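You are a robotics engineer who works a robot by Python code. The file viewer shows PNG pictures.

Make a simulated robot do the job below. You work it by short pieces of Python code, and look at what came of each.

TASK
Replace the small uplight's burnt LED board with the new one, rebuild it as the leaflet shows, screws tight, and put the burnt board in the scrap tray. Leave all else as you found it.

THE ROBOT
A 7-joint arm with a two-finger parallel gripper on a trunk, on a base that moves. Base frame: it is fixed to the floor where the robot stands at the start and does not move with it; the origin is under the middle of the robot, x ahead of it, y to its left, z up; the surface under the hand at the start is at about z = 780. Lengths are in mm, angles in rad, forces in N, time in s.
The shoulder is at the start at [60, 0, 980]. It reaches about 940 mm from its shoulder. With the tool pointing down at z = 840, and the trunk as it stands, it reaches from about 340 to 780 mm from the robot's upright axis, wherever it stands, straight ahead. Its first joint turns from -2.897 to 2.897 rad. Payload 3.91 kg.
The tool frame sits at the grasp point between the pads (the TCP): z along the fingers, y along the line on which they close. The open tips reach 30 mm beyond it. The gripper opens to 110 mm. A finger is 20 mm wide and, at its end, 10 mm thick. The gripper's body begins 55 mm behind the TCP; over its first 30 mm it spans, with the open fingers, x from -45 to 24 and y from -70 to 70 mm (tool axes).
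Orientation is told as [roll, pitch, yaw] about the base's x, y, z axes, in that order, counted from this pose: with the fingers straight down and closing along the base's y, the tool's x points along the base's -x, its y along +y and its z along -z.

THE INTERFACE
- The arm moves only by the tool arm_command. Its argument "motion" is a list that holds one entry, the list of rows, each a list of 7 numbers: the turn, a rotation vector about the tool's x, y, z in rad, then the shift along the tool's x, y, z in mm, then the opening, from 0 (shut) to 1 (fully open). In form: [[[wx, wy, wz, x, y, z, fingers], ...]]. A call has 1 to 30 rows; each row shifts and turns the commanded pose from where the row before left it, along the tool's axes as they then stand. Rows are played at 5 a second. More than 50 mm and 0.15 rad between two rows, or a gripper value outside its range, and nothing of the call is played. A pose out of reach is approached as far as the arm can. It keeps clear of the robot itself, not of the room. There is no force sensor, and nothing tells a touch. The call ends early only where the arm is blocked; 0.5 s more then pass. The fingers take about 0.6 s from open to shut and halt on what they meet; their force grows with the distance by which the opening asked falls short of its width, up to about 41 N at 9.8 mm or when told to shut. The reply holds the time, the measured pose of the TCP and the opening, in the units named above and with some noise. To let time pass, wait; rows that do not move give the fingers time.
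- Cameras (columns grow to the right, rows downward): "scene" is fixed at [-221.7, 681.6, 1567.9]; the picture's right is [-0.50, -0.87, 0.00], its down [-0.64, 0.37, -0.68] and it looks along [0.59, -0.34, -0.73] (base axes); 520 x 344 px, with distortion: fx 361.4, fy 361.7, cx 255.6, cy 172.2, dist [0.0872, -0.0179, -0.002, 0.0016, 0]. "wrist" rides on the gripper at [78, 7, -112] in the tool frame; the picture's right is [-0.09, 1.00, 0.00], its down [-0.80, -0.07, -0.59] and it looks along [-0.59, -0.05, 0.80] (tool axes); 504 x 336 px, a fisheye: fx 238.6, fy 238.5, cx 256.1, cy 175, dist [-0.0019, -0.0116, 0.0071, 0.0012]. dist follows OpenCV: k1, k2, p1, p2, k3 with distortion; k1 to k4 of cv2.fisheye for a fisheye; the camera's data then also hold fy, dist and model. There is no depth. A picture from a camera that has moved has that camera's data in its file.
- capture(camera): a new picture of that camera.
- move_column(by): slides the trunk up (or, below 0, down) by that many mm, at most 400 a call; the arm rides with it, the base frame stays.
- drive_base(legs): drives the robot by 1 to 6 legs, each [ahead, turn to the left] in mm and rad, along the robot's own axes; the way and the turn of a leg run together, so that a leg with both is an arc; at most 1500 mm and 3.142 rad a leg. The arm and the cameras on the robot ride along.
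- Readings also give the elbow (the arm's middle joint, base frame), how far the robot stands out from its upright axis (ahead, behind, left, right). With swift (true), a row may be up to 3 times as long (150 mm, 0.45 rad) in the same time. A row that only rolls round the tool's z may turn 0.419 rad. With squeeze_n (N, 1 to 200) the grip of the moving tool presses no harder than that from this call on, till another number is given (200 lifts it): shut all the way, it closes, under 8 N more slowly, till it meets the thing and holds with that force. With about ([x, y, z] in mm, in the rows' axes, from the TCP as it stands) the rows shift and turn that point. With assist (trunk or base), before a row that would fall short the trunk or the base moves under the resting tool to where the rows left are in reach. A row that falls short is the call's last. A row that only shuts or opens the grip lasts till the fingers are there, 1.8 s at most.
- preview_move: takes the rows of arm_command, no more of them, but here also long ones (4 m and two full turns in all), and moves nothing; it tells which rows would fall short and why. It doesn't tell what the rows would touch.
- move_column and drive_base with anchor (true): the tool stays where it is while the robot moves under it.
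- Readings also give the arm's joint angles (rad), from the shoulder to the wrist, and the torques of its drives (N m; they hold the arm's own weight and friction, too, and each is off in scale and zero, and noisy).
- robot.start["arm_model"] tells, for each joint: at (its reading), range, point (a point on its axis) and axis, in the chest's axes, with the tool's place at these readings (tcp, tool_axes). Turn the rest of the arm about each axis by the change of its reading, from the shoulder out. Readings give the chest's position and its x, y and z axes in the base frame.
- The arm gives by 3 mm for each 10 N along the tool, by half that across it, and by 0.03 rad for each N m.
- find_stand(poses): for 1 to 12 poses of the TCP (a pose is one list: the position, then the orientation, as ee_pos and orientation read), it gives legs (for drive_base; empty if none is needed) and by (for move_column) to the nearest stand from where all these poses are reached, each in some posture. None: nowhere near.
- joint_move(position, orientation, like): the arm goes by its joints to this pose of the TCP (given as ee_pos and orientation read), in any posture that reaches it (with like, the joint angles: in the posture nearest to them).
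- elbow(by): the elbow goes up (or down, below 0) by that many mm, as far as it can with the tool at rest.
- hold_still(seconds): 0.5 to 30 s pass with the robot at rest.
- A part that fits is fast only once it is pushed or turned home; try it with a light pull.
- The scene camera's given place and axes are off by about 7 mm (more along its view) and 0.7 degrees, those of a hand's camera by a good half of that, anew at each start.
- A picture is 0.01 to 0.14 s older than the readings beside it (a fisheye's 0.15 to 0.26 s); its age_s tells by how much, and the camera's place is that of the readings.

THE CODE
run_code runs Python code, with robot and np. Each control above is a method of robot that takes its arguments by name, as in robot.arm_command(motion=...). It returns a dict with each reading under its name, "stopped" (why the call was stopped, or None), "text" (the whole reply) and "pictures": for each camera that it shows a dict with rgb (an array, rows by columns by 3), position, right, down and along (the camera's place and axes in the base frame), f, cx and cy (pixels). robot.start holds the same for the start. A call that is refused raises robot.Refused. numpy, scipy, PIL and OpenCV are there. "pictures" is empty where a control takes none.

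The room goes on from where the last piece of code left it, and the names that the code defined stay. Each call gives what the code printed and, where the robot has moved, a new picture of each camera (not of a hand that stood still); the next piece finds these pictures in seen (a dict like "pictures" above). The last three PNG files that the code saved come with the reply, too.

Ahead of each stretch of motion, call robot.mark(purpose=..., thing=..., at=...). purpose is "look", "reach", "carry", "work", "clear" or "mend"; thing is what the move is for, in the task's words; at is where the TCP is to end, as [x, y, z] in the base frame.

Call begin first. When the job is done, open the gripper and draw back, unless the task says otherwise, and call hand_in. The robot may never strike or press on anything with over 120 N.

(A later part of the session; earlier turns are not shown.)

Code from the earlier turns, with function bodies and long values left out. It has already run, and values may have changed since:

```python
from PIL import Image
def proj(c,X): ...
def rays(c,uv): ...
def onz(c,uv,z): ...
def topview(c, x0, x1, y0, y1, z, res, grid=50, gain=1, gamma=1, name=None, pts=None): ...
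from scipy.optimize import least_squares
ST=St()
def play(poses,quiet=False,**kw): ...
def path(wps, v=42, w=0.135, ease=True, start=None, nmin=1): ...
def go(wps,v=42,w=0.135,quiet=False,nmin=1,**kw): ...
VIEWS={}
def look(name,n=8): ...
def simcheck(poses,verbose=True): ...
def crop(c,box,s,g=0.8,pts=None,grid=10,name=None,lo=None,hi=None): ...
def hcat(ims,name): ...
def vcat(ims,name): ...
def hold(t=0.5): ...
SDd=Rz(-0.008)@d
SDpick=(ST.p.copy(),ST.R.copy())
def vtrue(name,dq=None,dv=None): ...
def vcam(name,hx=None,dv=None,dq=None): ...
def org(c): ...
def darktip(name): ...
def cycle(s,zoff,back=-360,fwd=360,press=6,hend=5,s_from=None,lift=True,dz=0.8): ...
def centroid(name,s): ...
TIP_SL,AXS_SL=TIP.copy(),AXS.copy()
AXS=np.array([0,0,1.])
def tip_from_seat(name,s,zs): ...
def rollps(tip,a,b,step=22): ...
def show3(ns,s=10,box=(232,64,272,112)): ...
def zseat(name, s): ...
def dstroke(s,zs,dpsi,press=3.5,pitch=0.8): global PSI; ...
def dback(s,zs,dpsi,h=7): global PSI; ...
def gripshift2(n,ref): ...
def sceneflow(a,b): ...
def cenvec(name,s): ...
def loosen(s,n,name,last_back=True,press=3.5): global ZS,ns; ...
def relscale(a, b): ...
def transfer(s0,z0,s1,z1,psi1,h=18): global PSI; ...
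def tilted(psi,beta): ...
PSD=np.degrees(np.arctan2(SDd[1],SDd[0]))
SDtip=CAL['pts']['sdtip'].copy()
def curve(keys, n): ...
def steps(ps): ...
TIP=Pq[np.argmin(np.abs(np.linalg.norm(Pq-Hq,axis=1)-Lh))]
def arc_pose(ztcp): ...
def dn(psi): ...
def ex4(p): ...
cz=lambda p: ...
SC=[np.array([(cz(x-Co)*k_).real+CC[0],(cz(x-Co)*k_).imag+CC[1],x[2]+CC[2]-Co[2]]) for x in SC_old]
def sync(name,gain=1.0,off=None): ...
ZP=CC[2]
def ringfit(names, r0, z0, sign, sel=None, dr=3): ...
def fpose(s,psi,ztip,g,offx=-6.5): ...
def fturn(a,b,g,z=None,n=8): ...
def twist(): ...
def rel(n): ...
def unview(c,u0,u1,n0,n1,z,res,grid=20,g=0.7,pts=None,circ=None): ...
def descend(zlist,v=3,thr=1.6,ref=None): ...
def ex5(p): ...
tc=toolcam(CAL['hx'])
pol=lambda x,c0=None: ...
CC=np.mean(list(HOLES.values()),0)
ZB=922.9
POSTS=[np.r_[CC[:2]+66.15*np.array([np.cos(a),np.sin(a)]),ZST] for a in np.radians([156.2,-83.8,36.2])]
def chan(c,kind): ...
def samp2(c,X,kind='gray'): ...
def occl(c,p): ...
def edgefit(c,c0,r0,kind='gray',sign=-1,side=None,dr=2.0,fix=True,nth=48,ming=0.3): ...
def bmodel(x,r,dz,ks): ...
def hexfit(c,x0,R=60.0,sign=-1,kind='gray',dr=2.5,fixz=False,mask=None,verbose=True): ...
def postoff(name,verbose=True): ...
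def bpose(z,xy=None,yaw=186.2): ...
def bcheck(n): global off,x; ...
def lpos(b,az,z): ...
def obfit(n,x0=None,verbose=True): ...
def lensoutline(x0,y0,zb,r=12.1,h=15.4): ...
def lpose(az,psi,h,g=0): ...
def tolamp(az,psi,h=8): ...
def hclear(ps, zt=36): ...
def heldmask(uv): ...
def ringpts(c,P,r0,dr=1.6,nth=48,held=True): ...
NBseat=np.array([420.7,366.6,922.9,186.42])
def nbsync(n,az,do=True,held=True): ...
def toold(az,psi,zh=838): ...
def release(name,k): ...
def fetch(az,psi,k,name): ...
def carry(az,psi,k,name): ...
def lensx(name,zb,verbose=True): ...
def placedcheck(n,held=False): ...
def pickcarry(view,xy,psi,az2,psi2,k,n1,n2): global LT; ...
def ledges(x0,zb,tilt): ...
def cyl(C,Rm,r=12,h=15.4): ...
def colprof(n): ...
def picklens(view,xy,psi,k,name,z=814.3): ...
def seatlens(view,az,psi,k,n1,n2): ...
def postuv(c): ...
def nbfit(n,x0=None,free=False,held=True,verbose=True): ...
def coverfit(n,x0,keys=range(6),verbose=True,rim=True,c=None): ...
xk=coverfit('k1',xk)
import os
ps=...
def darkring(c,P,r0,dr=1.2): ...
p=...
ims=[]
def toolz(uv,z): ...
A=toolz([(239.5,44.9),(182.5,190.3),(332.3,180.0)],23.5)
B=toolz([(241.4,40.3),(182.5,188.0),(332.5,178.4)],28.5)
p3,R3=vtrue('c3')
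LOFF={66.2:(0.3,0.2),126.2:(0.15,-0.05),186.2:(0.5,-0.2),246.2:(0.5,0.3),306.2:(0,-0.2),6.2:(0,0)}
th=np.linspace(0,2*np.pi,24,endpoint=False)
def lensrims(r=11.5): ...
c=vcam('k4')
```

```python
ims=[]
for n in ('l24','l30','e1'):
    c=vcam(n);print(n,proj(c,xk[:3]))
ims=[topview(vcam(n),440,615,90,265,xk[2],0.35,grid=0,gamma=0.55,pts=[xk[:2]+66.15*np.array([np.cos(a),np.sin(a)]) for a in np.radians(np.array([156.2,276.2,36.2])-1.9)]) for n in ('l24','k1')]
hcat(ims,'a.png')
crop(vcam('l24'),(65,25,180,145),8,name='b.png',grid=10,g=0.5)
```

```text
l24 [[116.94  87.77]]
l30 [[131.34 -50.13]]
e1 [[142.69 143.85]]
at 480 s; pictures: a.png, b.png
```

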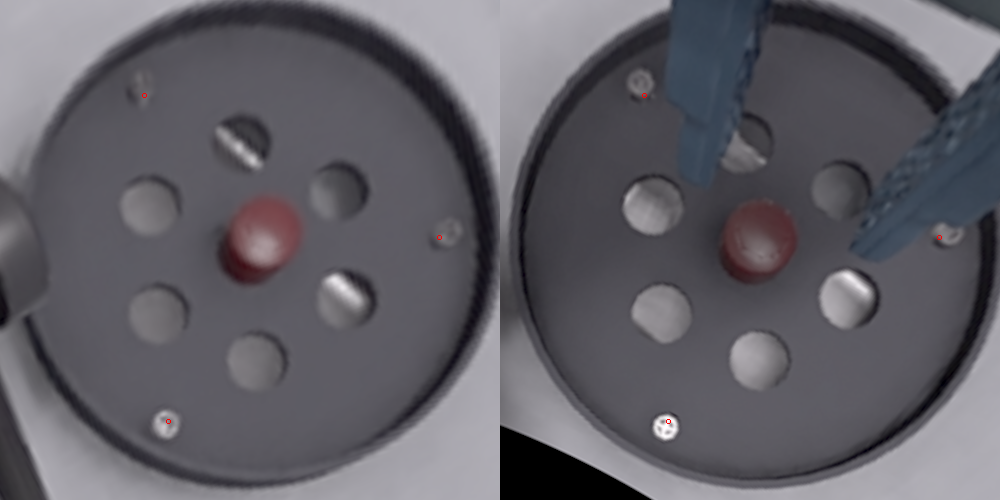

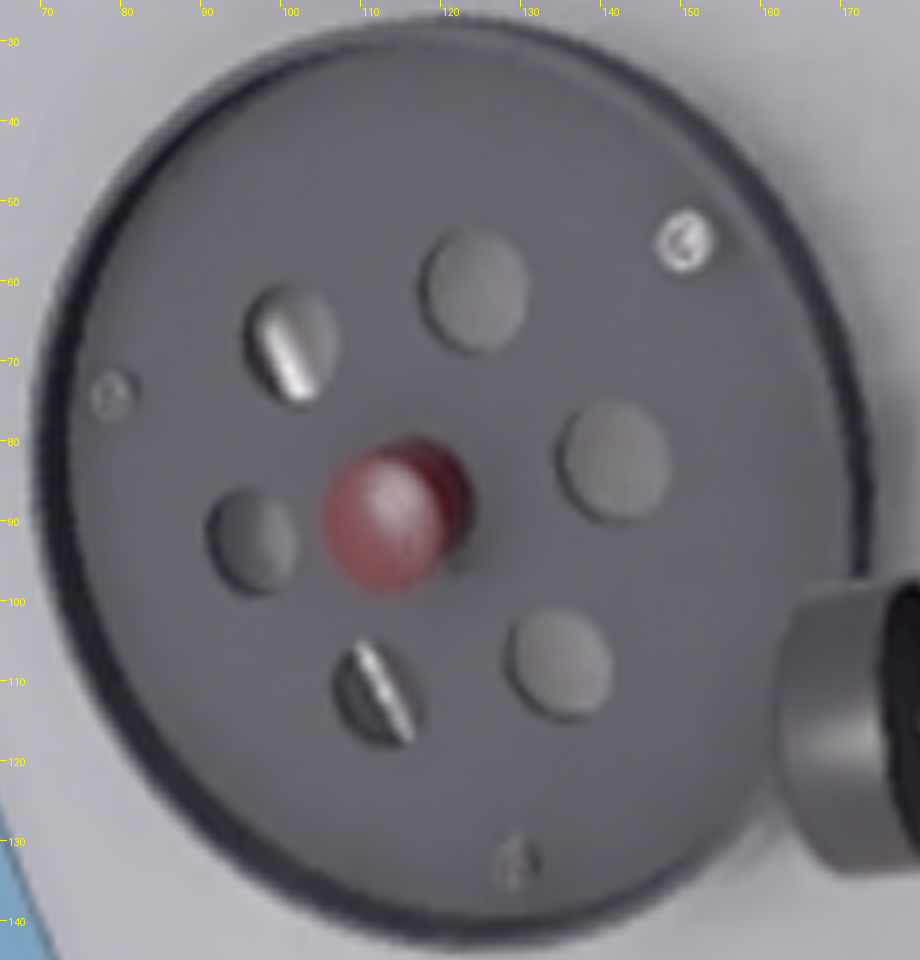

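```python
CT=np.array([-1.15,0.06,33.45]);PCV=156.3
def cpose(h,d=(0,0)):
    R=dn(PCV);return (np.r_[CC[:2]+np.array(d),ZP+h]-R@CT,R,0)
def rimfit(n):
    # lens rims seen through the cover's holes -> offset of the lamp in this view
    c=vcam(n);p,R=vtrue(n);cen=p+R@CT;out=[];rr=np.arange(9.5,13.5,0.05)
    for a in (66.2,126.2,186.2,246.2):
        P=lpos(NBseat,a,ZB+15.2)+np.r_[LOFF[a],0];H=lpos(np.r_[cen,6.2],a,cen[2])
        for t in np.linspace(0,2*np.pi,72,endpoint=False):
            e=np.array([np.cos(t),np.sin(t),0]);X=P+e*rr[:,None];ok=True
            for dz in (0,-3.3):
                Q=onz(c,proj(c,X[[10,-11]]),cen[2]+dz);ok&=(np.linalg.norm((Q-H)[:,:2],axis=1)<9.9).all()
            if not ok: continue
            I=samp2(c,X[None])[0]
            if np.isnan(I).any(): continue
            k=14;d=I[k:-k]-np.maximum(I[:-2*k],I[2*k:]);j=d.argmax()
            if d[j]>4 and 0<j<len(d)-1: out.append((e[0],e[1],rr[j+k]))
    out=np.array(out)
    if len(out)<6: return None
    s=least_squares(lambda y: out[:,0]*y[0]+out[:,1]*y[1]+11.6-out[:,2],[0,0],loss='soft_l1',f_scale=0.2);return s.x,len(out),np.median(np.abs(s.fun))
print(rimfit('k4'))
sync('k4')
go([cpose(8.5)],v=5);hold();look('k5',16);p,R=vtrue('k5');print('cover-seat',p+R@CT-np.r_[CC[:2],ZP],rimfit('k5'))
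c=vcam('k5');crop(c,(160,20,350,200),5.2,name='a.png',grid=10,g=0.5,pts=proj(c,np.r_[lensrims(),np.array(POSTS)]))
```

```text
(array([-0.47, -0.44]), 33, np.float64(0.26861341622102586))
t 480.5 pos [421.3 367.6 984.6] err [1.68 0.69 0.65] rot err(mrad) [ 3. -1.  1.] open 22.7 
   q [-0.    0.22 -0.24  2.27  0.09  0.66  0.96] tau [ -0.5  -11.79  -0.4   -5.95   0.08  -0.02   0.08] chest z 1080.6 
cover-seat [1.03 0.74 8.33] (array([-0.46,  0.66]), 28, np.float64(0.2731663837163225))
at 481 s; pictures: scene, wrist, a.png
```

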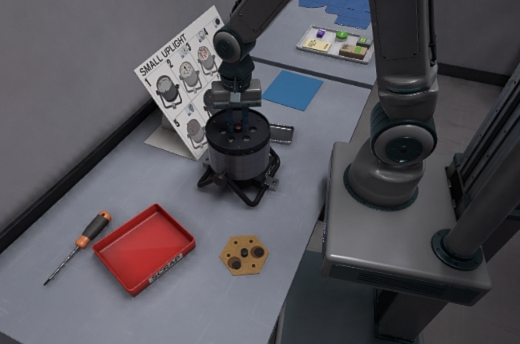

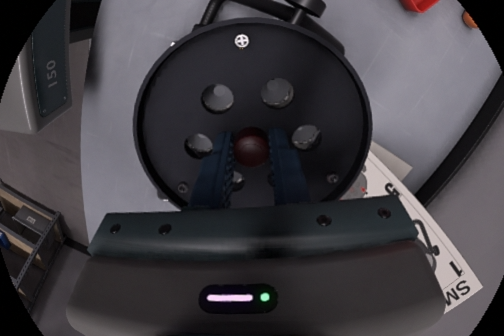

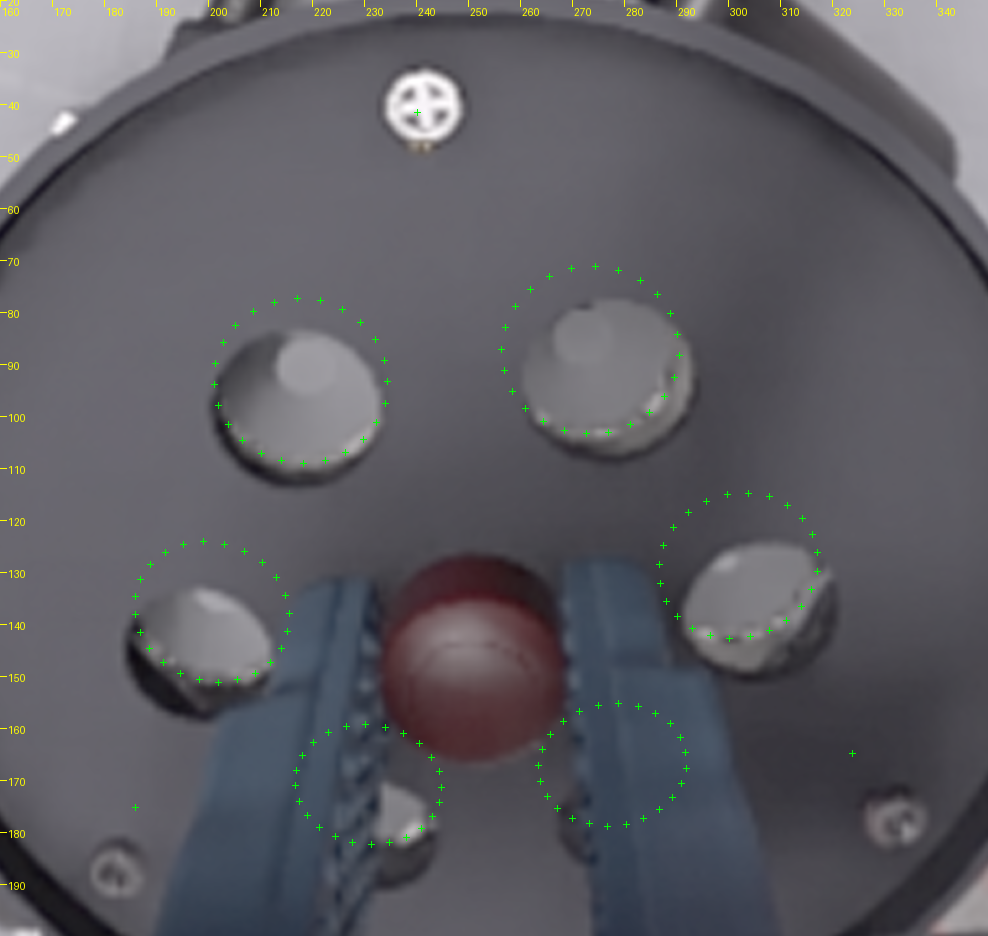

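```python
def kcheck(n):
    p,R=vtrue(n);rf=rimfit(n);print(n,'cover-seat',p+R@CT-np.r_[CC[:2],ZP],rf,'tau',ST.r['joint torques'])
    return hcat([crop(vcam(n),b,10,grid=5,g=0.45) for b in [(228,28,256,56),(169,176,197,204),(319,166,347,194)]],n+'.png')
sync('k5',off=np.array([-0.2,0.3]),gain=0.85)
go([cpose(5.2)],v=2);hold();look('k6',16);kcheck('k6')
```

```text
t 481.8 pos [419.2 367.7 982.1] err [-0.42  0.79  1.45] rot err(mrad) [ 3. -1.  1.] open 22.7 
   q [-0.    0.23 -0.24  2.28  0.09  0.65  0.96] tau [  0.4  -11.96  -0.47  -5.82   0.02  -0.04   0.01] chest z 1080.6 
k6 cover-seat [-0.41  1.06  5.6 ] None tau [0.23, -10.95, -0.27, -5.88, 0.09, -0.04, -0.02]
at 482 s; pictures: scene, wrist, k6.png
```

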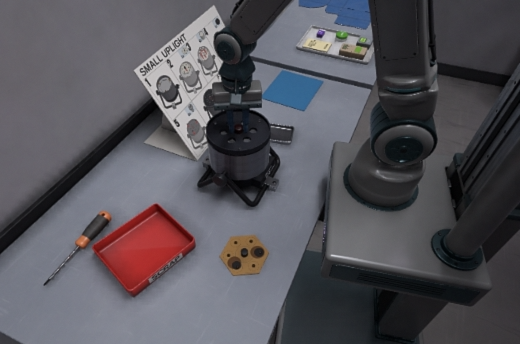

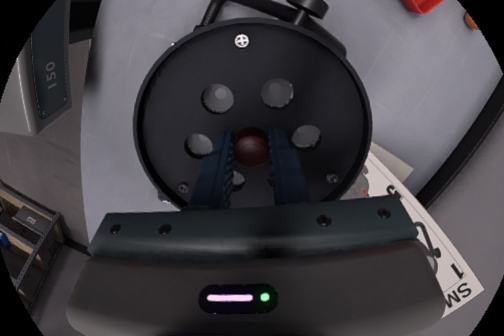

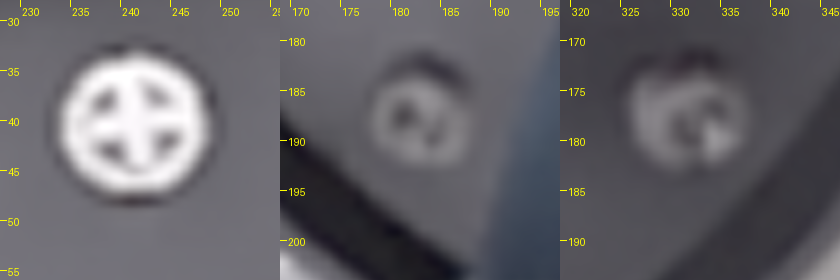

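```python
def discfit(c,P):
    r=edgefit(c,P,3.7,'gray',-1,dr=1.3,fix=False,nth=32,ming=0.05);return r
for n in ('l27','l38','l40','l33'):
    c=vcam(n);x=nbfit(n,verbose=False,held=False)
    for a in LOFF:
        P=lpos(x,a,x[2]+15.2)+np.r_[LOFF[a],0]
        if occl(c,proj(c,P))[0] or (n=='l27' and a in (6.2,186.2)) or (n=='l33' and a==6.2): continue
        r=discfit(c,P-[0,0,7])
        if r is not None and r[3]<0.3:
            v=(P-c['position']);v=v[:2]/-v[2];d=r[:2]-P[:2];print(n,a,'v',v,'d',d,r[2:],'dz',-(d@v)/(v@v))
hcat([crop(vcam(n),(195,70,300,120),6,grid=10,g=0.5) for n in ('k5','k6')],'a.png')
```

```text
l27 66.2 v [0.44 0.78] d [-0.75 -0.97] [ 4.25  0.21 29.  ] dz 1.3578101367420674
l27 246.2 v [0.21 0.26] d [-0.19  0.22] [ 3.81  0.12 32.  ] dz -0.1413299545956015
l27 306.2 v [0.49 0.28] d [-0.54 -0.23] [ 3.97  0.13 32.  ] dz 1.0263405561596701
l38 126.2 v [-0.47  0.8 ] d [ 0.37 -0.63] [ 3.9   0.13 32.  ] dz 0.7931743151363491
l38 186.2 v [-0.58  0.53] d [ 0.64 -0.08] [ 3.67  0.23 31.  ] dz 0.6715515859746316
l38 246.2 v [-0.41  0.3 ] d [0.39 0.34] [ 3.88  0.08 32.  ] dz 0.22885132462043492
l38 306.2 v [-0.12  0.33] d [-0.2   0.03] [ 3.76  0.1  32.  ] dz -0.2747766015951694
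l38 6.2 v [0.  0.6] d [-0.   -0.35] [ 3.88  0.1  30.  ] dz 0.5936488201972756
l40 126.2 v [-0.2   0.67] d [ 0.34 -0.63] [ 3.86  0.1  18.  ] dz 1.000204205220176
l40 186.2 v [-0.28  0.48] d [ 0.15 -0.35] [ 3.91  0.12 26.  ] dz 0.6752958607328966
l40 246.2 v [-0.15  0.31] d [-0.51  0.06] [ 3.41  0.19 22.  ] dz -0.8240301029409136
l40 306.2 v [0.06 0.33] d [-0.34  0.04] [ 3.93  0.11 32.  ] dz 0.03940952990195422
l40 6.2 v [0.14 0.53] d [-0.31 -0.41] [ 4.    0.14 32.  ] dz 0.8792107767008158
l33 186.2 v [0.   0.59] d [-0.35  0.48] [ 3.13  0.2  28.  ] dz -0.8108628713012518
l33 246.2 v [0.18 0.35] d [-0.06  0.28] [ 4.01  0.14 31.  ] dz -0.5621521283556261
l33 306.2 v [0.47 0.38] d [-0.51 -0.12] [ 3.87  0.1  32.  ] dz 0.7807790885028079
at 482 s; pictures: a.png
```

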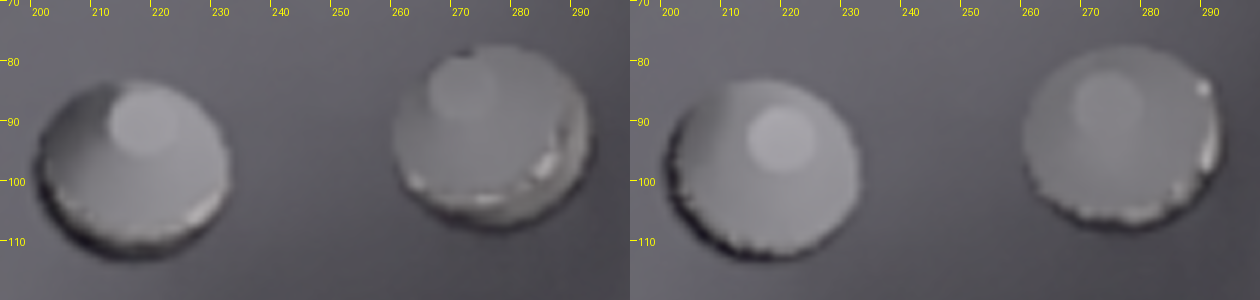

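```python
def discoff(n,verbose=True):
    c=vcam(n);L=[]
    for a in (126.2,186.2):
        P=lpos(NBseat,a,ZB+7.6)+np.r_[LOFF[a],0];r=discfit(c,P)
        if verbose: print(n,a,None if r is None else (r[:2]-P[:2],r[2:]))
        if r is not None and r[3]<0.3: L.append(r[:2]-P[:2])
    return np.mean(L,0)
for n in ('k5','k6'):
    p,R=vtrue(n);o=discoff(n);print('cover-lamp',(p+R@CT)[:2]-o-CC[:2])
```

```text
k5 126.2 (array([-0.24, -0.45]), array([ 4.01,  0.07, 32.  ]))
k5 186.2 (array([-0.26, -0.08]), array([ 4.16,  0.11, 32.  ]))
cover-lamp [1.28 1.  ]
k6 126.2 (array([0.12, 0.65]), array([ 4.04,  0.11, 31.  ]))
k6 186.2 (array([0.15, 0.56]), array([ 4.04,  0.06, 32.  ]))
cover-lamp [-0.55  0.45]
at 482 s; pictures: none, as the robot has not moved
```

```python
sync('k6',off=o,gain=0.9)
play([cpose(5.0),cpose(3.6),cpose(2.2)],quiet=True);hold();look('k7',16);kcheck('k7')
p,R=vtrue('k7');o=discoff('k7');print('cover-lamp',(p+R@CT)[:2]-o-CC[:2])
```

```text
k7 cover-seat [-0.39  0.3   1.66] None tau [0.13, -11.91, -0.65, -5.99, 0.03, 0.08, -0.02]
k7 126.2 (array([-0.92,  0.11]), array([ 4.  ,  0.09, 32.  ]))
k7 186.2 (array([-0.79,  0.09]), array([ 4.05,  0.06, 32.  ]))
cover-lamp [0.46 0.2 ]
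at 484 s; pictures: scene, wrist, k7.png
```

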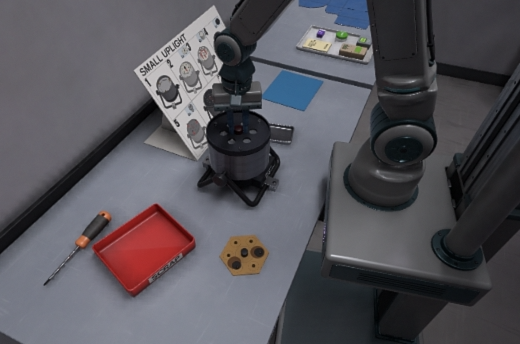

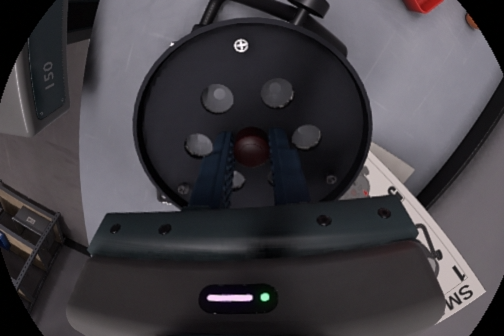

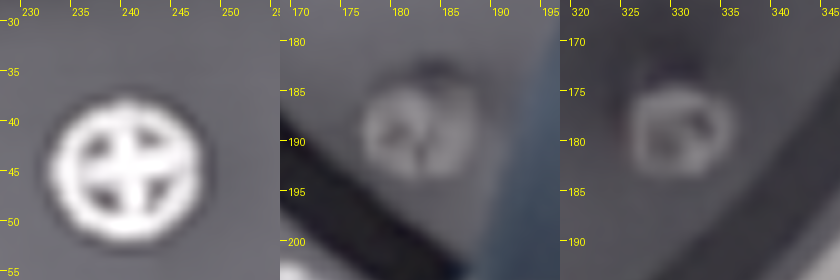

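```python
robot.mark(purpose='work',thing='front cover',at=list(cpose(0)[0]))
sync('k7',off=o,gain=0.8);t0=np.array(ST.r['joint torques'])
play([cpose(0.6),cpose(-1.5)],quiet=True);hold();look('k8',16);kcheck('k8');print('dtau',np.array(ST.r['joint torques'])-t0)
p,R=vtrue('k8');o=discoff('k8');print('cover-lamp',(p+R@CT)[:2]-o-CC[:2])
x_=coverfit('k8',np.r_[p+R@CT,6.2],keys=(1,2,3,4),verbose=True);print(x_[:2]-o-CC[:2])
```

```text
k8 cover-seat [-0.52 -0.47 -0.38] None tau [0.16, -9.86, -0.49, -4.82, 0.15, -0.17, 0.02]
dtau [ 0.03  2.05  0.16  1.17  0.12 -0.25  0.04]
k8 126.2 (array([-0.15, -0.73]), array([ 4.14,  0.08, 32.  ]))
k8 186.2 (array([-0.12, -0.28]), array([ 4.  ,  0.06, 32.  ]))
cover-lamp [-0.39  0.03]
1 (array([-0.19,  0.12, 10.36]), np.float64(0.13))
2 (array([-0.17,  0.03, 10.45]), np.float64(0.05))
3 (array([-0.03, -0.11, 10.37]), np.float64(0.1))
4 (array([-0.01, -0.18, 10.27]), np.float64(0.09))
cover [420.01 366.1  941.88   6.38] [-0.06  0.01  0.02  0.04  0.08  0.01 -0.04 -0.07  0.03]
[-0.56  0.1 ]
at 485 s; pictures: scene, wrist, k8.png
```

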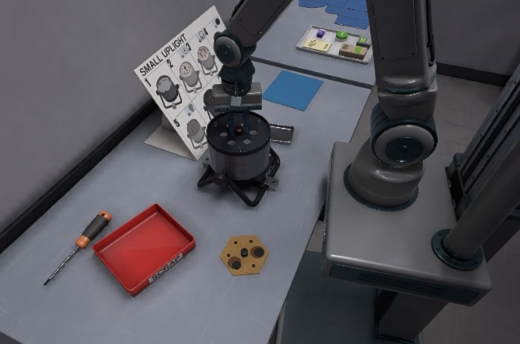

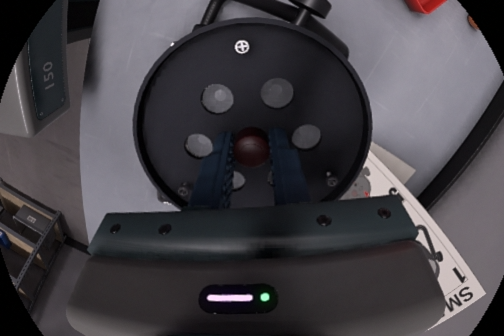

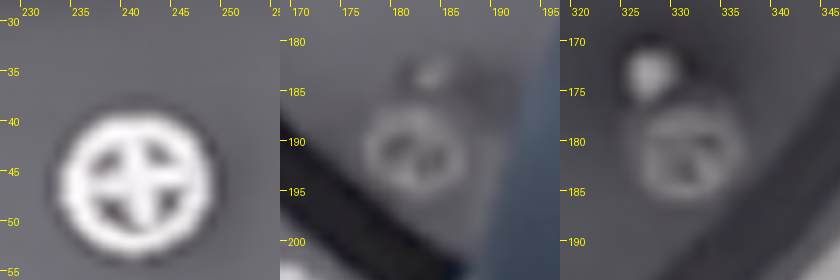

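```python
robot.mark(purpose='clear',thing='front cover',at=list(ST.p+[0,0,30]))
play([(ST.p+[0.4,0,0.8],ST.R,0.4)],quiet=True);hold();look('k9',16)
o=discoff('k9');x_=coverfit('k9',np.r_[CC[:2],ZP,6.2],keys=(1,2,3,4),verbose=False);print(x_,'cover-lamp',x_[:2]-o-CC[:2]);COVOFF=x_[:2]-o-CC[:2]
print(SDpick,SDd,SDtip,PSD,TIP_SL,AXS_SL,TIP,AXS,SC)
```

```text
k9 126.2 (array([-0.03, -1.31]), array([ 4.  ,  0.04, 31.  ]))
k9 186.2 (array([ 0.05, -1.24]), array([ 3.99,  0.07, 32.  ]))
[420.27 365.46 942.33   6.76] cover-lamp [-0.44  0.24]
(array([440.93, 754.47, 802.5 ]), array([[-0.24,  0.82, -0.53],
       [ 0.33,  0.58,  0.75],
       [ 0.91,  0.  , -0.41]])) [-0.58  0.82  0.  ] [338.95 896.93 782.17] 125.34573967279442 [ 50.52  -1.71 166.72] [0.37 0.   0.93] [-11.23  -0.05 174.09] [0. 0. 1.] [array([360.37, 393.1 , 946.98]), array([427.88, 300.8 , 946.98]), array([473.94, 404.79, 946.98])]
at 486 s; pictures: scene, wrist
```

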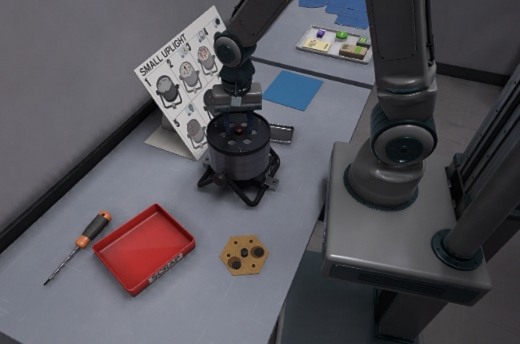

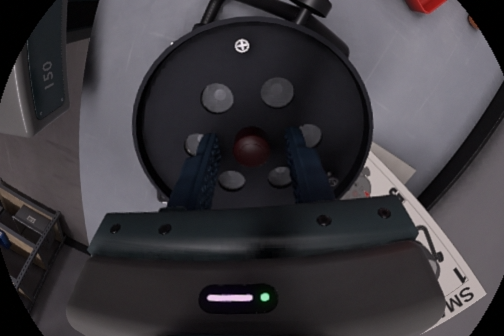

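```python
def desc(p,R):
    z=R[:,2];x=R[:,0];return 'p %s psi %.0f tilt %.1f'%(np.round(p,1),np.degrees(np.arctan2(x[1],x[0]))%360 if abs(x[2])<0.7 else np.degrees(np.arctan2(z[1],z[0]))%360,np.degrees(np.arcsin(-z[2])))
last=None
for i,(p,R,r) in enumerate(ST.log):
    if r['clock']<75 or 283<r['clock']<313:
        s=desc(p,R)
        if s!=last: print(i,r['clock'],s,'open',r['opening'],'q',r['joint angles'])
        last=s
```

```text
0 14.1 p [ 420.  360. 1015.] psi 152 tilt 90.0 open 110.2 q [-0.195, 0.164, -0.459, 2.25, 0.106, 0.752, 1.007]
1 17.3 p [427.7 719.6 935. ] psi 131 tilt 45.0 open 76.9 q [-0.059, 0.904, -0.084, 1.41, 1.065, 1.025, 1.042]
2 18.8 p [448.4 745.1 845. ] psi 126 tilt 24.0 open 61.5 q [0.133, 1.213, 0.122, 1.264, 1.333, 1.068, 0.752]
4 20.4 p [440.9 754.5 802.5] psi 125 tilt 24.0 open 55.9 q [0.115, 1.309, 0.136, 1.196, 1.344, 1.042, 0.723]
6 22.6 p [440.9 754.5 862.5] psi 125 tilt 24.0 open 32.8 q [0.108, 1.173, 0.12, 1.29, 1.347, 1.054, 0.768]
7 26.0 p [ 368.3  407.7 1143.3] psi 66 tilt 68.4 open 32.8 q [-0.552, 0.155, -0.586, 1.892, -0.037, 1.471, 2.812]
9 27.5 p [ 364.3  403.  1127.7] psi 66 tilt 68.4 open 32.8 q [-0.546, 0.166, -0.586, 1.923, -0.031, 1.429, 2.803]
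11 28.8 p [ 364.6  403.4 1121.4] psi 66 tilt 68.4 open 32.8 q [-0.546, 0.173, -0.585, 1.936, -0.028, 1.414, 2.805]
12 29.3 p [ 364.6  403.4 1118.4] psi 66 tilt 68.4 open 32.8 q [-0.545, 0.175, -0.583, 1.939, -0.026, 1.407, 2.805]
13 29.7 p [ 364.6  403.4 1115.4] psi 66 tilt 68.4 open 32.8 q [-0.543, 0.176, -0.585, 1.939, -0.024, 1.405, 2.8]
15 31.2 p [ 359.4  404.6 1115.4] psi 90 tilt 68.4 open 32.8 q [-0.583, 0.126, -0.518, 1.99, -0.171, 1.34, 2.557]
16 32.2 p [ 354.3  403.6 1115.4] psi 114 tilt 68.4 open 32.8 q [-0.616, 0.056, -0.457, 2.063, -0.307, 1.257, 2.295]
17 33.2 p [ 350.   400.6 1115.4] psi 138 tilt 68.4 open 32.8 q [-0.639, -0.04, -0.41, 2.164, -0.431, 1.141, 2.03]
18 34.3 p [ 347.3  396.1 1115.4] psi 162 tilt 68.4 open 32.8 q [-0.738, -0.15, -0.475, 2.257, -0.531, 1.025, 1.719]
20 38.0 p [ 359.9  379.4 1115.4] psi 274 tilt 68.4 open 32.8 q [-1.323, -0.791, -1.063, 2.32, -0.616, 0.965, -0.206]
21 41.2 p [ 370.7  397.3 1115.4] psi 26 tilt 68.4 open 32.7 q [-1.967, -1.091, -1.276, 1.939, -0.663, 1.754, -1.829]
23 42.6 p [ 370.7  397.3 1135.4] psi 26 tilt 68.4 open 32.7 q [-1.967, -1.072, -1.251, 1.908, -0.632, 1.78, -1.833]
25 44.4 p [ 370.   397.1 1122.7] psi 26 tilt 68.4 open 32.7 q [-1.967, -1.087, -1.272, 1.932, -0.653, 1.756, -1.833]
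27 45.6 p [ 370.7  396.5 1119. ] psi 26 tilt 68.4 open 32.7 q [-1.962, -1.093, -1.276, 1.944, -0.658, 1.747, -1.834]
28 46.2 p [ 370.7  396.5 1115. ] psi 26 tilt 68.4 open 32.7 q [-1.963, -1.094, -1.279, 1.944, -0.66, 1.745, -1.834]
30 47.6 p [ 369.1  399.3 1115. ] psi 41 tilt 68.4 open 32.7 q [-2.012, -1.047, -1.318, 1.93, -0.67, 1.789, -2.084]
31 48.3 p [ 366.9  401.5 1115. ] psi 56 tilt 68.4 open 32.7 q [-2.046, -0.963, -1.372, 1.934, -0.679, 1.792, -2.353]
32 49.1 p [ 364.1  403.1 1115. ] psi 71 tilt 68.4 open 32.7 q [-2.096, -0.995, -1.34, 1.951, -0.749, 1.862, -2.527]
34 50.6 p [ 360.   404.  1112.5] psi 91 tilt 68.4 open 32.7 q [-2.155, -1.033, -1.295, 1.991, -0.845, 1.941, -2.765]
36 55.9 p [ 362.1  380.1 1128.5] psi 288 tilt 68.4 open 32.7 q [-1.072, -0.45, -1.082, 2.253, -0.099, 0.911, -0.977]
37 61.1 p [ 359.7  403.9 1125.5] psi 91 tilt 68.4 open 32.7 q [-0.054, 0.106, 0.058, 1.979, -0.229, 1.375, 2.609]
39 62.7 p [ 359.7  403.9 1113.5] psi 91 tilt 68.4 open 32.7 q [-0.054, 0.119, 0.056, 1.988, -0.232, 1.358, 2.611]
41 68.2 p [ 358.6  379.7 1113.5] psi 271 tilt 68.4 open 32.7 q [-0.824, -0.374, -0.887, 2.334, -0.026, 0.768, -0.777]
43 73.5 p [ 359.7  403.9 1113.5] psi 91 tilt 68.4 open 32.7 q [-2.103, -0.894, -1.374, 1.986, -0.785, 1.826, -2.882]
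136 283.4 p [ 473.5  403.5 1117.7] psi 60 tilt 90.0 open 31.3 q [1.237, 1.122, 1.901, 1.883, -1.047, 1.712, -2.56]
137 288.0 p [ 473.5  403.5 1129. ] psi 60 tilt 90.0 open 31.3 q [0.864, 0.194, 0.731, 1.864, -0.148, 1.131, 2.88]
139 293.0 p [ 473.5  403.5 1118.9] psi 60 tilt 90.0 open 31.3 q [1.237, 1.126, 1.909, 1.885, -1.051, 1.717, -2.555]
141 297.4 p [ 444.2  662.9 1133.6] psi 188 tilt 70.4 open 31.3 q [0.239, 0.888, 0.803, 0.874, -0.295, 1.724, 1.091]
142 301.0 p [433.1 761.9 897. ] psi 127 tilt 28.4 open 31.3 q [0.408, 1.229, 0.724, 1.292, 0.623, 0.716, 1.161]
144 303.8 p [428.4 771.  863.6] psi 125 tilt 24.0 open 31.3 q [0.209, 1.213, 0.354, 1.262, 1.161, 0.906, 0.84]
145 305.7 p [437.9 757.4 803.5] psi 125 tilt 24.0 open 31.7 q [0.23, 1.337, 0.353, 1.199, 1.155, 0.92, 0.764]
146 306.9 p [437.9 757.4 801.3] psi 125 tilt 24.0 open 51.2 q [0.229, 1.34, 0.349, 1.197, 1.155, 0.915, 0.764]
147 308.2 p [442.6 750.8 856.3] psi 125 tilt 24.0 open 56.4 q [0.253, 1.218, 0.356, 1.29, 1.152, 0.92, 0.803]
148 311.4 p [ 419.8  364.7 1018. ] psi 156 tilt 90.0 open 47.1 q [0.04, 0.147, -0.201, 2.236, 0.045, 0.764, 1.009]
at 486 s; pictures: none, as the robot has not moved
```

```python
last=None
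for i,(p,R,r) in enumerate(ST.log):
    if 43<=i<=66:
        s=desc(p,R)
        if s!=last: print(i,r['clock'],s,'open',r['opening'],'q',r['joint angles'],'tau',r['joint torques'])
        last=s
print([ (n,VIEWS[n]['r']['clock']) for n in VIEWS if n[0] in 'sp'])
for n in ('sd2','sd3','sd4','p1','p2','p3'): print(n,desc(*vtrue(n)),VIEWS[n]['r']['opening'])
vcat([hcat([crop(vcam(n),(160,0,350,220),2,grid=20,g=0.7) for n in ns_],'t.png') or Image.open('t.png').copy() for ns_ in (('sd2','sd3','sd4'),('p1','p2','p3'))],'a.png');os.remove('t.png')
```

```text
43 73.5 p [ 359.7  403.9 1113.5] psi 91 tilt 68.4 open 32.7 q [-2.103, -0.894, -1.374, 1.986, -0.785, 1.826, -2.882] tau [-0.01, 10.82, 4.0, -2.25, -0.25, -0.66, -0.04]
45 79.1 p [ 360.4  379.8 1128.5] psi 279 tilt 68.4 open 32.7 q [-0.881, -0.375, -0.946, 2.283, -0.007, 0.857, -0.935] tau [0.2, 1.81, 2.43, -7.66, 0.37, -0.27, -0.05]
46 84.1 p [ 359.7  403.9 1126.5] psi 91 tilt 68.4 open 32.7 q [0.005, 0.105, 0.119, 1.977, -0.232, 1.375, 2.615] tau [-0.17, -10.42, -0.43, -7.6, -0.15, 0.55, 0.06]
48 85.6 p [ 359.7  403.9 1114.5] psi 91 tilt 68.4 open 32.7 q [0.005, 0.113, 0.115, 1.991, -0.234, 1.353, 2.616] tau [0.06, -5.91, -0.06, -4.22, 0.04, -0.34, 0.08]
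50 91.1 p [ 358.6  379.7 1114.8] psi 271 tilt 68.4 open 32.7 q [-0.745, -0.351, -0.834, 2.339, 0.03, 0.766, -0.836] tau [0.51, 2.69, 0.86, -2.96, -0.64, 0.45, -0.01]
51 96.1 p [ 359.7  403.9 1115.2] psi 91 tilt 68.4 open 32.7 q [-2.072, -0.794, -1.421, 1.993, -0.744, 1.745, -2.958] tau [0.13, 10.09, 3.26, -3.08, 0.21, 0.23, -0.08]
53 97.6 p [ 359.7  403.9 1130.5] psi 91 tilt 68.4 open 32.7 q [-2.063, -0.775, -1.412, 1.972, -0.723, 1.768, -2.979] tau [0.52, 12.82, 6.13, -5.64, 0.07, 0.43, 0.0]
55 103.2 p [ 358.   379.  1129.9] psi 271 tilt 68.4 open 32.7 q [-0.707, -0.349, -0.789, 2.311, 0.03, 0.819, -0.831] tau [0.15, -0.53, 1.94, -7.79, 0.3, -0.28, 0.01]
56 108.1 p [ 360.3  404.6 1125.9] psi 91 tilt 68.4 open 32.7 q [0.059, 0.105, 0.173, 1.976, -0.237, 1.381, 2.618] tau [0.26, -10.69, -0.44, -7.02, -0.29, 0.42, -0.04]
58 109.5 p [ 360.3  404.6 1114.9] psi 91 tilt 68.4 open 32.7 q [0.056, 0.117, 0.173, 1.986, -0.241, 1.361, 2.625] tau [-0.02, -6.21, 0.07, -4.22, 0.06, -0.51, 0.04]
60 115.0 p [ 356.4  379.3 1115.3] psi 264 tilt 68.4 open 32.7 q [-0.592, -0.328, -0.689, 2.358, 0.056, 0.733, -0.731] tau [-0.39, 3.93, 0.26, -1.03, -0.49, 0.76, -0.04]
61 119.8 p [ 363.6  403.8 1115.7] psi 76 tilt 68.4 open 32.7 q [-2.053, -0.7, -1.524, 1.95, -0.625, 1.672, -2.848] tau [0.21, 9.55, 2.27, -0.91, 0.07, -0.81, -0.07]
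63 121.1 p [ 364.1  404.5 1131.1] psi 76 tilt 68.4 open 32.7 q [-2.04, -0.693, -1.506, 1.934, -0.613, 1.691, -2.854] tau [0.07, 12.15, 5.49, -6.01, 0.2, 0.6, -0.05]
65 126.7 p [ 354.2  379.1 1130.9] psi 256 tilt 68.4 open 32.2 q [-0.517, -0.351, -0.574, 2.347, -0.012, 0.761, -0.515] tau [-0.23, -1.25, 1.4, -8.27, 0.26, -0.27, -0.02]
66 131.5 p [ 364.1  404.5 1127.9] psi 76 tilt 68.4 open 32.2 q [0.112, 0.133, 0.18, 1.929, -0.168, 1.436, 2.81] tau [0.14, -11.59, -0.02, -7.25, -0.13, 0.47, -0.01]
[('start2', 12.6), ('sd1', 17.3), ('start', 0.0), ('sd2', 18.8), ('sd2b', 19.3), ('sd3', 20.4), ('sd4', 21.4), ('sd5', 22.6), ('p1', 302.6), ('p2', 305.7), ('p3', 308.2)]
sd2 p [450.  744.5 845.3] psi 125 tilt 23.9 61.5
sd3 p [441.2 753.8 803.6] psi 126 tilt 24.0 55.9
sd4 p [440.9 754.3 802.2] psi 125 tilt 24.0 32.8
p1 p [434.9 763.9 896.9] psi 126 tilt 28.6 31.3
p2 p [438.6 757.2 805.2] psi 125 tilt 23.3 31.7
p3 p [442.8 750.2 855.8] psi 125 tilt 23.8 56.4
at 486 s; pictures: a.png
```

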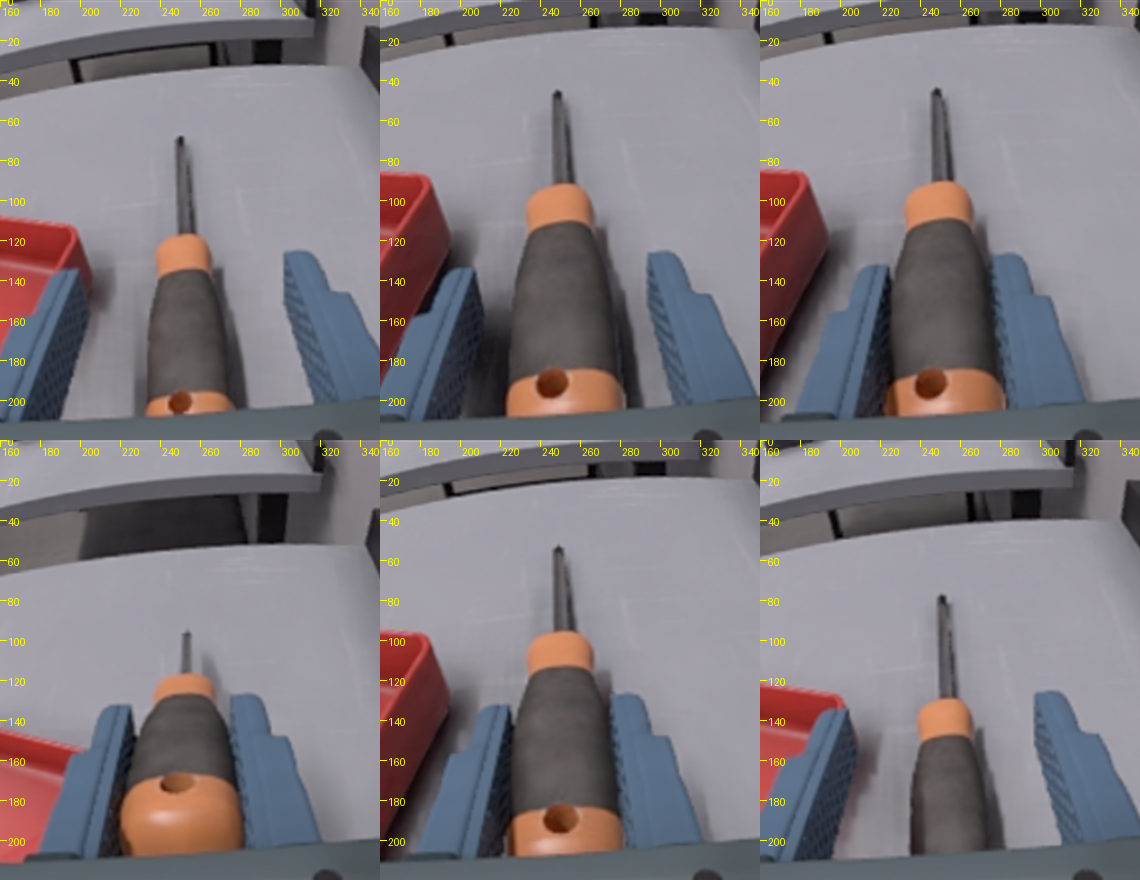

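```python
last=None
for i,(p,R,r) in enumerate(ST.log):
    if 66<=i<=140:
        s=desc(p,R)
        if s!=last: print(i,r['clock'],s,'open',r['opening'],'q',r['joint angles'],'tau',r['joint torques'])
        last=s
print([(n,VIEWS[n]['r']['clock']) for n in VIEWS if n[0]=='h'])
print(robot.start['arm_model'])
```

```text
76 tilt 68.4 open 32.2 q [0.106, 0.147, 0.18, 1.944, -0.173, 1.407, 2.819] tau [-0.11, -8.27, -0.16, -4.37, 0.23, -0.31, 0.06]
70 138.9 p [ 354.2  379.1 1117.3] psi 256 tilt 68.4 open 32.2 q [-0.456, -0.314, -0.541, 2.368, 0.051, 0.716, -0.586] tau [-0.29, 1.11, 0.77, -4.42, -0.03, 0.15, -0.02]
71 144.3 p [ 364.1  404.5 1117.7] psi 76 tilt 68.4 open 32.2 q [1.07, 0.52, 1.463, 1.937, -0.51, 1.578, -3.011] tau [0.41, -7.7, 3.49, -4.23, 0.14, -0.44, 0.03]
73 145.9 p [ 364.3  405.2 1133.1] psi 76 tilt 68.4 open 32.2 q [1.101, 0.588, 1.559, 1.92, -0.545, 1.646, -2.95] tau [0.06, -10.23, 4.86, -6.35, 0.14, 0.57, -0.03]
75 151.6 p [ 354.   378.4 1129.7] psi 256 tilt 68.4 open 32.2 q [2.306, 0.449, 2.353, 2.351, -0.241, 0.775, -0.274] tau [-0.41, 0.33, 2.27, -8.33, 0.19, -0.29, 0.01]
77 153.2 p [ 354.   378.4 1118.2] psi 256 tilt 68.4 open 32.2 q [2.232, 0.457, 2.29, 2.363, -0.286, 0.75, -0.236] tau [0.45, -2.01, 1.97, -5.47, -0.15, -0.18, 0.03]
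79 155.9 p [ 357.5  392.2 1121.2] psi 256 tilt 90.0 open 31.9 q [2.073, 0.161, 2.129, 2.149, -0.159, 1.075, -0.326] tau [-0.03, 2.44, 0.73, -6.01, -0.03, 0.65, 0.07]
82 157.5 p [ 356.7  389.1 1121.2] psi 256 tilt 90.0 open 31.8 q [2.077, 0.175, 2.133, 2.155, -0.169, 1.075, -0.319] tau [0.32, 1.83, 0.41, -5.79, -0.08, 0.85, 0.0]
83 158.4 p [ 357.4  391.9 1122.2] psi 256 tilt 90.0 open 31.3 q [2.068, 0.154, 2.117, 2.143, -0.154, 1.086, -0.337] tau [0.54, 3.28, 1.1, -7.32, 0.07, -0.11, 0.02]
85 161.0 p [ 359.2  391.8 1119.3] psi 40 tilt 90.0 open 31.3 q [1.541, 0.572, 1.899, 2.145, -0.574, 1.255, -2.358] tau [-0.65, -5.6, 3.64, -4.48, 0.2, -0.26, -0.05]
87 165.6 p [ 359.2  391.8 1129.8] psi 70 tilt 90.0 open 31.3 q [2.217, 0.136, 2.251, 2.131, -0.126, 1.098, 2.883] tau [0.24, 4.63, 0.75, -7.53, -0.07, -0.02, -0.04]
89 170.7 p [ 359.2  391.8 1119.4] psi 70 tilt 90.0 open 31.3 q [1.223, 1.129, 2.077, 2.149, -0.934, 1.705, -2.41] tau [0.13, -11.59, 4.4, -2.77, 0.04, -0.18, 0.01]
91 175.7 p [ 359.2  391.8 1130.3] psi 70 tilt 90.0 open 31.3 q [2.211, 0.141, 2.246, 2.131, -0.126, 1.103, 2.883] tau [0.37, 3.61, 0.48, -7.77, 0.15, -0.05, 0.07]
93 180.7 p [ 359.2  391.8 1120.2] psi 70 tilt 90.0 open 31.3 q [1.232, 1.119, 2.068, 2.15, -0.929, 1.691, -2.417] tau [-0.59, -11.53, 5.6, -3.88, 0.29, -0.38, -0.03]
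95 185.7 p [ 359.2  391.8 1131.1] psi 70 tilt 90.0 open 31.3 q [2.218, 0.145, 2.255, 2.133, -0.131, 1.098, 2.89] tau [0.43, 3.8, 1.1, -7.41, 0.08, 0.03, 0.02]
code154:2: RuntimeWarning: invalid value encountered in arcsin
  z=R[:,2];x=R[:,0];return 'p %s psi %.0f tilt %.1f'%(np.round(p,1),np.degrees(np.arctan2(x[1],x[0]))%360 if abs(x[2])<0.7 else np.degrees(np.arctan2(z[1],z[0]))%360,np.degrees(np.arcsin(-z[2])))
97 187.6 p [ 426.4  299.  1127.5] psi 50 tilt nan open 31.3 q [2.365, 0.206, 2.098, 2.149, -0.204, 1.1, 2.971] tau [-0.45, 1.55, 1.2, -8.19, 0.13, 0.07, -0.06]
99 192.7 p [ 426.6  299.3 1114.7] psi 50 tilt 90.0 open 31.3 q [1.552, 1.154, 2.08, 2.161, -0.949, 1.723, -2.384] tau [-0.62, -10.94, 4.49, -2.14, 0.39, -0.87, -0.03]
101 197.6 p [ 426.6  299.3 1126.3] psi 50 tilt 90.0 open 31.3 q [2.459, 0.166, 2.169, 2.143, -0.155, 1.093, 2.925] tau [0.19, 2.93, 0.94, -7.69, 0.15, -0.04, -0.03]
103 202.7 p [ 426.6  299.3 1115.5] psi 50 tilt 90.0 open 31.3 q [1.564, 1.126, 2.066, 2.161, -0.937, 1.7, -2.4] tau [-0.71, -11.1, 4.19, -2.32, 0.26, -0.74, 0.06]
105 207.6 p [ 426.6  299.3 1127.2] psi 50 tilt 90.0 open 31.3 q [2.445, 0.164, 2.155, 2.143, -0.154, 1.093, 2.927] tau [0.62, 3.34, 1.27, -7.85, -0.04, -0.04, -0.02]
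107 212.6 p [ 427.1  298.9 1117.1] psi 50 tilt 90.0 open 31.3 q [1.583, 1.115, 2.068, 2.161, -0.927, 1.682, -2.414] tau [0.52, -11.63, 5.05, -3.06, 0.16, -0.16, -0.05]
109 217.5 p [ 427.1  298.9 1127.8] psi 50 tilt 90.0 open 31.3 q [2.475, 0.164, 2.18, 2.138, -0.152, 1.096, 2.916] tau [-0.17, 2.88, 1.03, -8.07, -0.03, 0.14, -0.03]
111 222.6 p [ 427.1  298.9 1117.7] psi 50 tilt 90.0 open 31.3 q [1.566, 1.141, 2.079, 2.159, -0.939, 1.71, -2.393] tau [0.36, -11.68, 4.53, -2.61, 0.11, 0.2, -0.05]
113 227.6 p [ 427.1  298.9 1128.5] psi 50 tilt 90.0 open 31.3 q [2.443, 0.176, 2.157, 2.143, -0.166, 1.096, 2.929] tau [0.49, 2.72, 1.25, -7.34, 0.02, -0.07, 0.07]
115 232.6 p [ 427.1  298.9 1118.4] psi 50 tilt 90.0 open 31.3 q [1.588, 1.115, 2.066, 2.154, -0.922, 1.681, -2.423] tau [0.3, -11.52, 4.28, -3.25, 0.06, 0.02, 0.01]
117 237.7 p [ 427.1  298.9 1129.4] psi 50 tilt 90.0 open 31.3 q [2.419, 0.176, 2.136, 2.138, -0.171, 1.103, 2.937] tau [0.44, 2.45, 1.55, -7.79, 0.01, -0.08, 0.04]
119 242.7 p [ 427.1  298.9 1119.3] psi 50 tilt 90.0 open 31.3 q [1.583, 1.114, 2.068, 2.152, -0.922, 1.684, -2.423] tau [-0.53, -12.25, 5.23, -3.71, 0.15, 0.01, -0.03]
121 247.5 p [ 473.5  403.5 1127.5] psi 60 tilt 90.0 open 31.3 q [0.862, 0.197, 0.728, 1.864, -0.15, 1.127, 2.875] tau [0.73, -11.19, 1.2, -7.51, 0.15, -0.04, -0.01]
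123 252.6 p [ 473.5  403.5 1114.9] psi 60 tilt 90.0 open 31.3 q [1.229, 1.15, 1.915, 1.887, -1.066, 1.733, -2.545] tau [0.67, -13.93, 5.7, -2.41, -0.21, -0.04, 0.03]
125 257.7 p [ 473.5  403.5 1125.9] psi 60 tilt 90.0 open 31.3 q [0.895, 0.201, 0.764, 1.873, -0.159, 1.124, 2.89] tau [-0.26, -10.03, 1.54, -8.24, 0.1, 0.08, -0.02]
127 263.0 p [ 473.5  403.5 1115.3] psi 60 tilt 90.0 open 31.3 q [1.222, 1.157, 1.923, 1.883, -1.072, 1.749, -2.543] tau [0.51, -12.43, 5.24, -1.73, -0.04, -0.22, -0.02]
129 267.9 p [ 473.5  403.5 1127.1] psi 60 tilt 90.0 open 31.3 q [0.899, 0.201, 0.768, 1.873, -0.155, 1.122, 2.883] tau [0.37, -10.6, 1.08, -8.42, -0.03, 0.1, 0.08]
131 272.9 p [ 473.5  403.5 1117. ] psi 60 tilt 90.0 open 31.3 q [1.222, 1.162, 1.929, 1.883, -1.073, 1.754, -2.536] tau [0.22, -12.67, 4.76, -1.67, 0.39, -0.17, -0.01]
133 277.9 p [ 473.5  403.5 1127.8] psi 60 tilt 90.0 open 31.3 q [0.838, 0.19, 0.698, 1.868, -0.138, 1.126, 2.875] tau [-0.44, -10.95, 0.86, -7.91, 0.06, 0.01, -0.03]
135 282.9 p [ 473.5  403.5 1117.7] psi 60 tilt 90.0 open 31.3 q [1.237, 1.122, 1.901, 1.883, -1.047, 1.712, -2.56] tau [0.53, -12.6, 5.11, -1.75, -0.08, -0.07, -0.06]
137 288.0 p [ 473.5  403.5 1129. ] psi 60 tilt 90.0 open 31.3 q [0.864, 0.194, 0.731, 1.864, -0.148, 1.131, 2.88] tau [-0.3, -10.12, 1.0, -8.25, 0.0, 0.12, 0.02]
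139 293.0 p [ 473.5  403.5 1118.9] psi 60 tilt 90.0 open 31.3 q [1.237, 1.126, 1.909, 1.885, -1.051, 1.717, -2.555] tau [0.13, -13.38, 5.78, -2.53, 0.25, 0.09, -0.05]
[('h1', 26.5), ('h2', 28.0), ('h3', 30.2), ('h4', 34.8), ('h5', 38.0), ('h6', 41.7), ('h7', 43.1), ('h8', 44.9), ('h9', 46.7), ('h10', 49.6), ('h11', 51.1), ('h12', 61.6), ('h13', 63.2), ('h14', 68.7), ('h15', 74.0), ('h16', 84.6), ('h17', 86.1), ('h18', 96.6), ('h19', 98.1), ('h20', 108.6), ('h21', 110.0), ('h22', 120.3), ('h23', 121.6), ('h24', 132.0), ('h25', 133.6), ('h26', 144.8), ('h27', 146.4), ('h28', 152.1), ('h29', 153.7), ('h30', 156.8), ('h31', 158.9), ('h32', 161.5), ('h33', 166.1), ('h34', 171.2), ('h35', 176.2), ('h36', 181.2), ('h37', 186.2), ('h38', 188.1), ('h39', 193.2), ('h40', 198.1), ('h41', 203.2), ('h42', 208.1), ('h43', 213.1), ('h44', 218.0), ('h45', 223.1), ('h46', 228.1), ('h47', 233.1), ('h48', 238.2), ('h49', 243.2), ('h50', 248.0), ('h51', 253.1), ('h52', 258.2), ('h53', 263.5), ('h54', 268.4), ('h55', 273.4), ('h56', 278.4), ('h57', 283.4), ('h58', 288.5), ('h59', 293.5)]
{'at': [-0.77091, -0.05794, -0.01414, 1.83504, -0.00087, 1.3645, 0.75712], 'range': [[-2.86234, 2.86234], [-1.46608, 2.05949], [-2.56563, 2.56563], [0.03491, 2.56563], [-2.86234, 2.86234], [-2.00713, 2.00713], [-3.00197, 3.00197]], 'point': [[60.0, -0.1, -159.9], [60.0, -0.1, 0.1], [55.3, -4.8, 113.9], [71.6, 10.4, 381.6], [157.0, 91.0, 395.7], [326.3, 251.0, 346.9], [326.3, 251.0, 276.9]], 'axis': [[0.0, 0.0001, -1.0], [-0.6968, 0.7173, 0.0001], [-0.0415, -0.0405, 0.9983], [-0.6867, 0.727, 0.0009], [0.7114, 0.6722, -0.2048], [-0.6868, 0.7269, 0.0001], [-0.0001, 0.0001, -1.0]], 'slides': [False, False, False, False, False, False, False], 'tcp': [326.3, 251.0, 141.9], 'tool_axes': [[-1.0, 0.0, 0.0001], [0.0,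 1.0, 0.0001], [-0.0001, 0.0001, -1.0]]}
at 486 s; pictures: none, as the robot has not moved
```

```python
def sdtip_px(c,guess,w=8):
    a=chan(c,'gray');u0,v0=int(round(guess[0])),int(round(guess[1]));sub=a[v0-w:v0+w+6,u0-6:u0+7];bg=np.median(sub[:3]);dk=np.clip(bg-sub,0,None)
    rs=dk.max(1);thr=0.5*rs.max();j=np.argmax(rs>thr);v=v0-w+j-1+(thr-rs[j-1])/(rs[j]-rs[j-1]);row=dk[j:j+3].sum(0);row=np.clip(row-0.4*row.max(),0,None)
    return np.array([u0-6+(row*np.arange(13)).sum()/row.sum(),v])
def ferrule(c,box):
    a=np.asarray(c['rgb'],float);x0,y0,x1,y1=box;s=a[y0:y1,x0:x1];o=(s[...,0]-s[...,2])/(s.sum(2)+30);m=np.clip((o-0.08)/0.06,0,1)
    yy,xx=np.mgrid[y0:y1,x0:x1];return np.array([(m*xx).sum()/m.sum(),(m*yy).sum()/m.sum()]),m.sum()
for n,g,b in (('sd2',(250,68),(230,110,275,145)),('sd3',(248.5,45),(225,85,275,120)),('p3',(251,77),(230,122,275,158))):
    c=vcam(n);t=sdtip_px(c,g);f_,ar=ferrule(c,b);print(n,t,onz(c,t,783),f_,onz(c,f_,797),ar)
p0=ST.p.copy()
ps=path([(p0+[0,0,28],None,0.42),([424,470,1030],tilted(148,80),0.46),([432,680,965],tilted(131,48),0.5),([444.5,749.5,848],tilted(125.3,24),0.5)],v=42)
qs=simcheck(ps+[(SDpick[0]+[-2,2.5,0],SDpick[1],0.5)]);steps(ps)
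```

```text
sd2 [250.08  68.03] [340.02 896.13 783.  ] [251.29 127.42] [406.36 802.36 797.  ] 505.50784258997686
sd3 [248.65  45.25] [340.51 895.29 783.  ] [249.17 103.43] [406.32 802.37 797.  ] 649.5527974657787
p3 [250.93  77.47] [337.9  897.57 783.  ] [252.11 139.93] [402.94 803.19 797.  ] 515.7235614165927
rows 15 arm clearance lamp/leaf [ 99. 107.] q end [0.19 1.33 0.28 1.19 1.21 0.95 0.76] qmin [-0.04  0.2  -0.25  1.19  0.08  0.69  0.76] qmax [0.21 1.33 0.28 2.26 1.21 0.99 1.13]
max turn 0.125 max shift 39.0 14
at 486 s; pictures: none, as the robot has not moved
```

```python
PS2=124.7;Pk=np.array([437.2,755.2,802.5])
ps=path([(p0+[0,0,28],None,0.42),([424,470,1030],tilted(148,80),0.46),([430,680,965],tilted(131,48),0.5),(Pk+[3.5,-5,42],tilted(PS2,24),0.5)],v=42)
robot.mark(purpose='reach',thing='screwdriver',at=list(Pk))
play(ps);hold();look('q1');c=vcam('q1')
g=proj(c,[337.9,897.6,783])[0];f0=proj(c,[402.9,803.2,797])[0];t=sdtip_px(c,g);f_,ar=ferrule(c,(int(f0[0])-22,int(f0[1])-18,int(f0[0])+23,int(f0[1])+18));print(t,onz(c,t,783),f_,onz(c,f_,797),ar,vtrue('q1')[0])
crop(c,(160,20,350,220),4,name='a.png',grid=20,g=0.7,pts=[t,f_])
```

```text
t 489.2 pos [439.7 749.9 844.5] err [-1.  -0.3  0. ] rot err(mrad) [-3.  1. -1.] open 55.9 
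   q [0.24 1.23 0.33 1.29 1.18 0.92 0.78] tau [  0.24 -24.99   3.61  -5.53   0.69   0.8   -0.01] chest z 1081.1 
[251.27  69.45] [336.49 899.28 783.  ] [253.29 131.35] [401.81 804.49 797.  ] 541.4509727626339 [440.15 749.79 844.97]
at 490 s; pictures: scene, wrist, a.png
```

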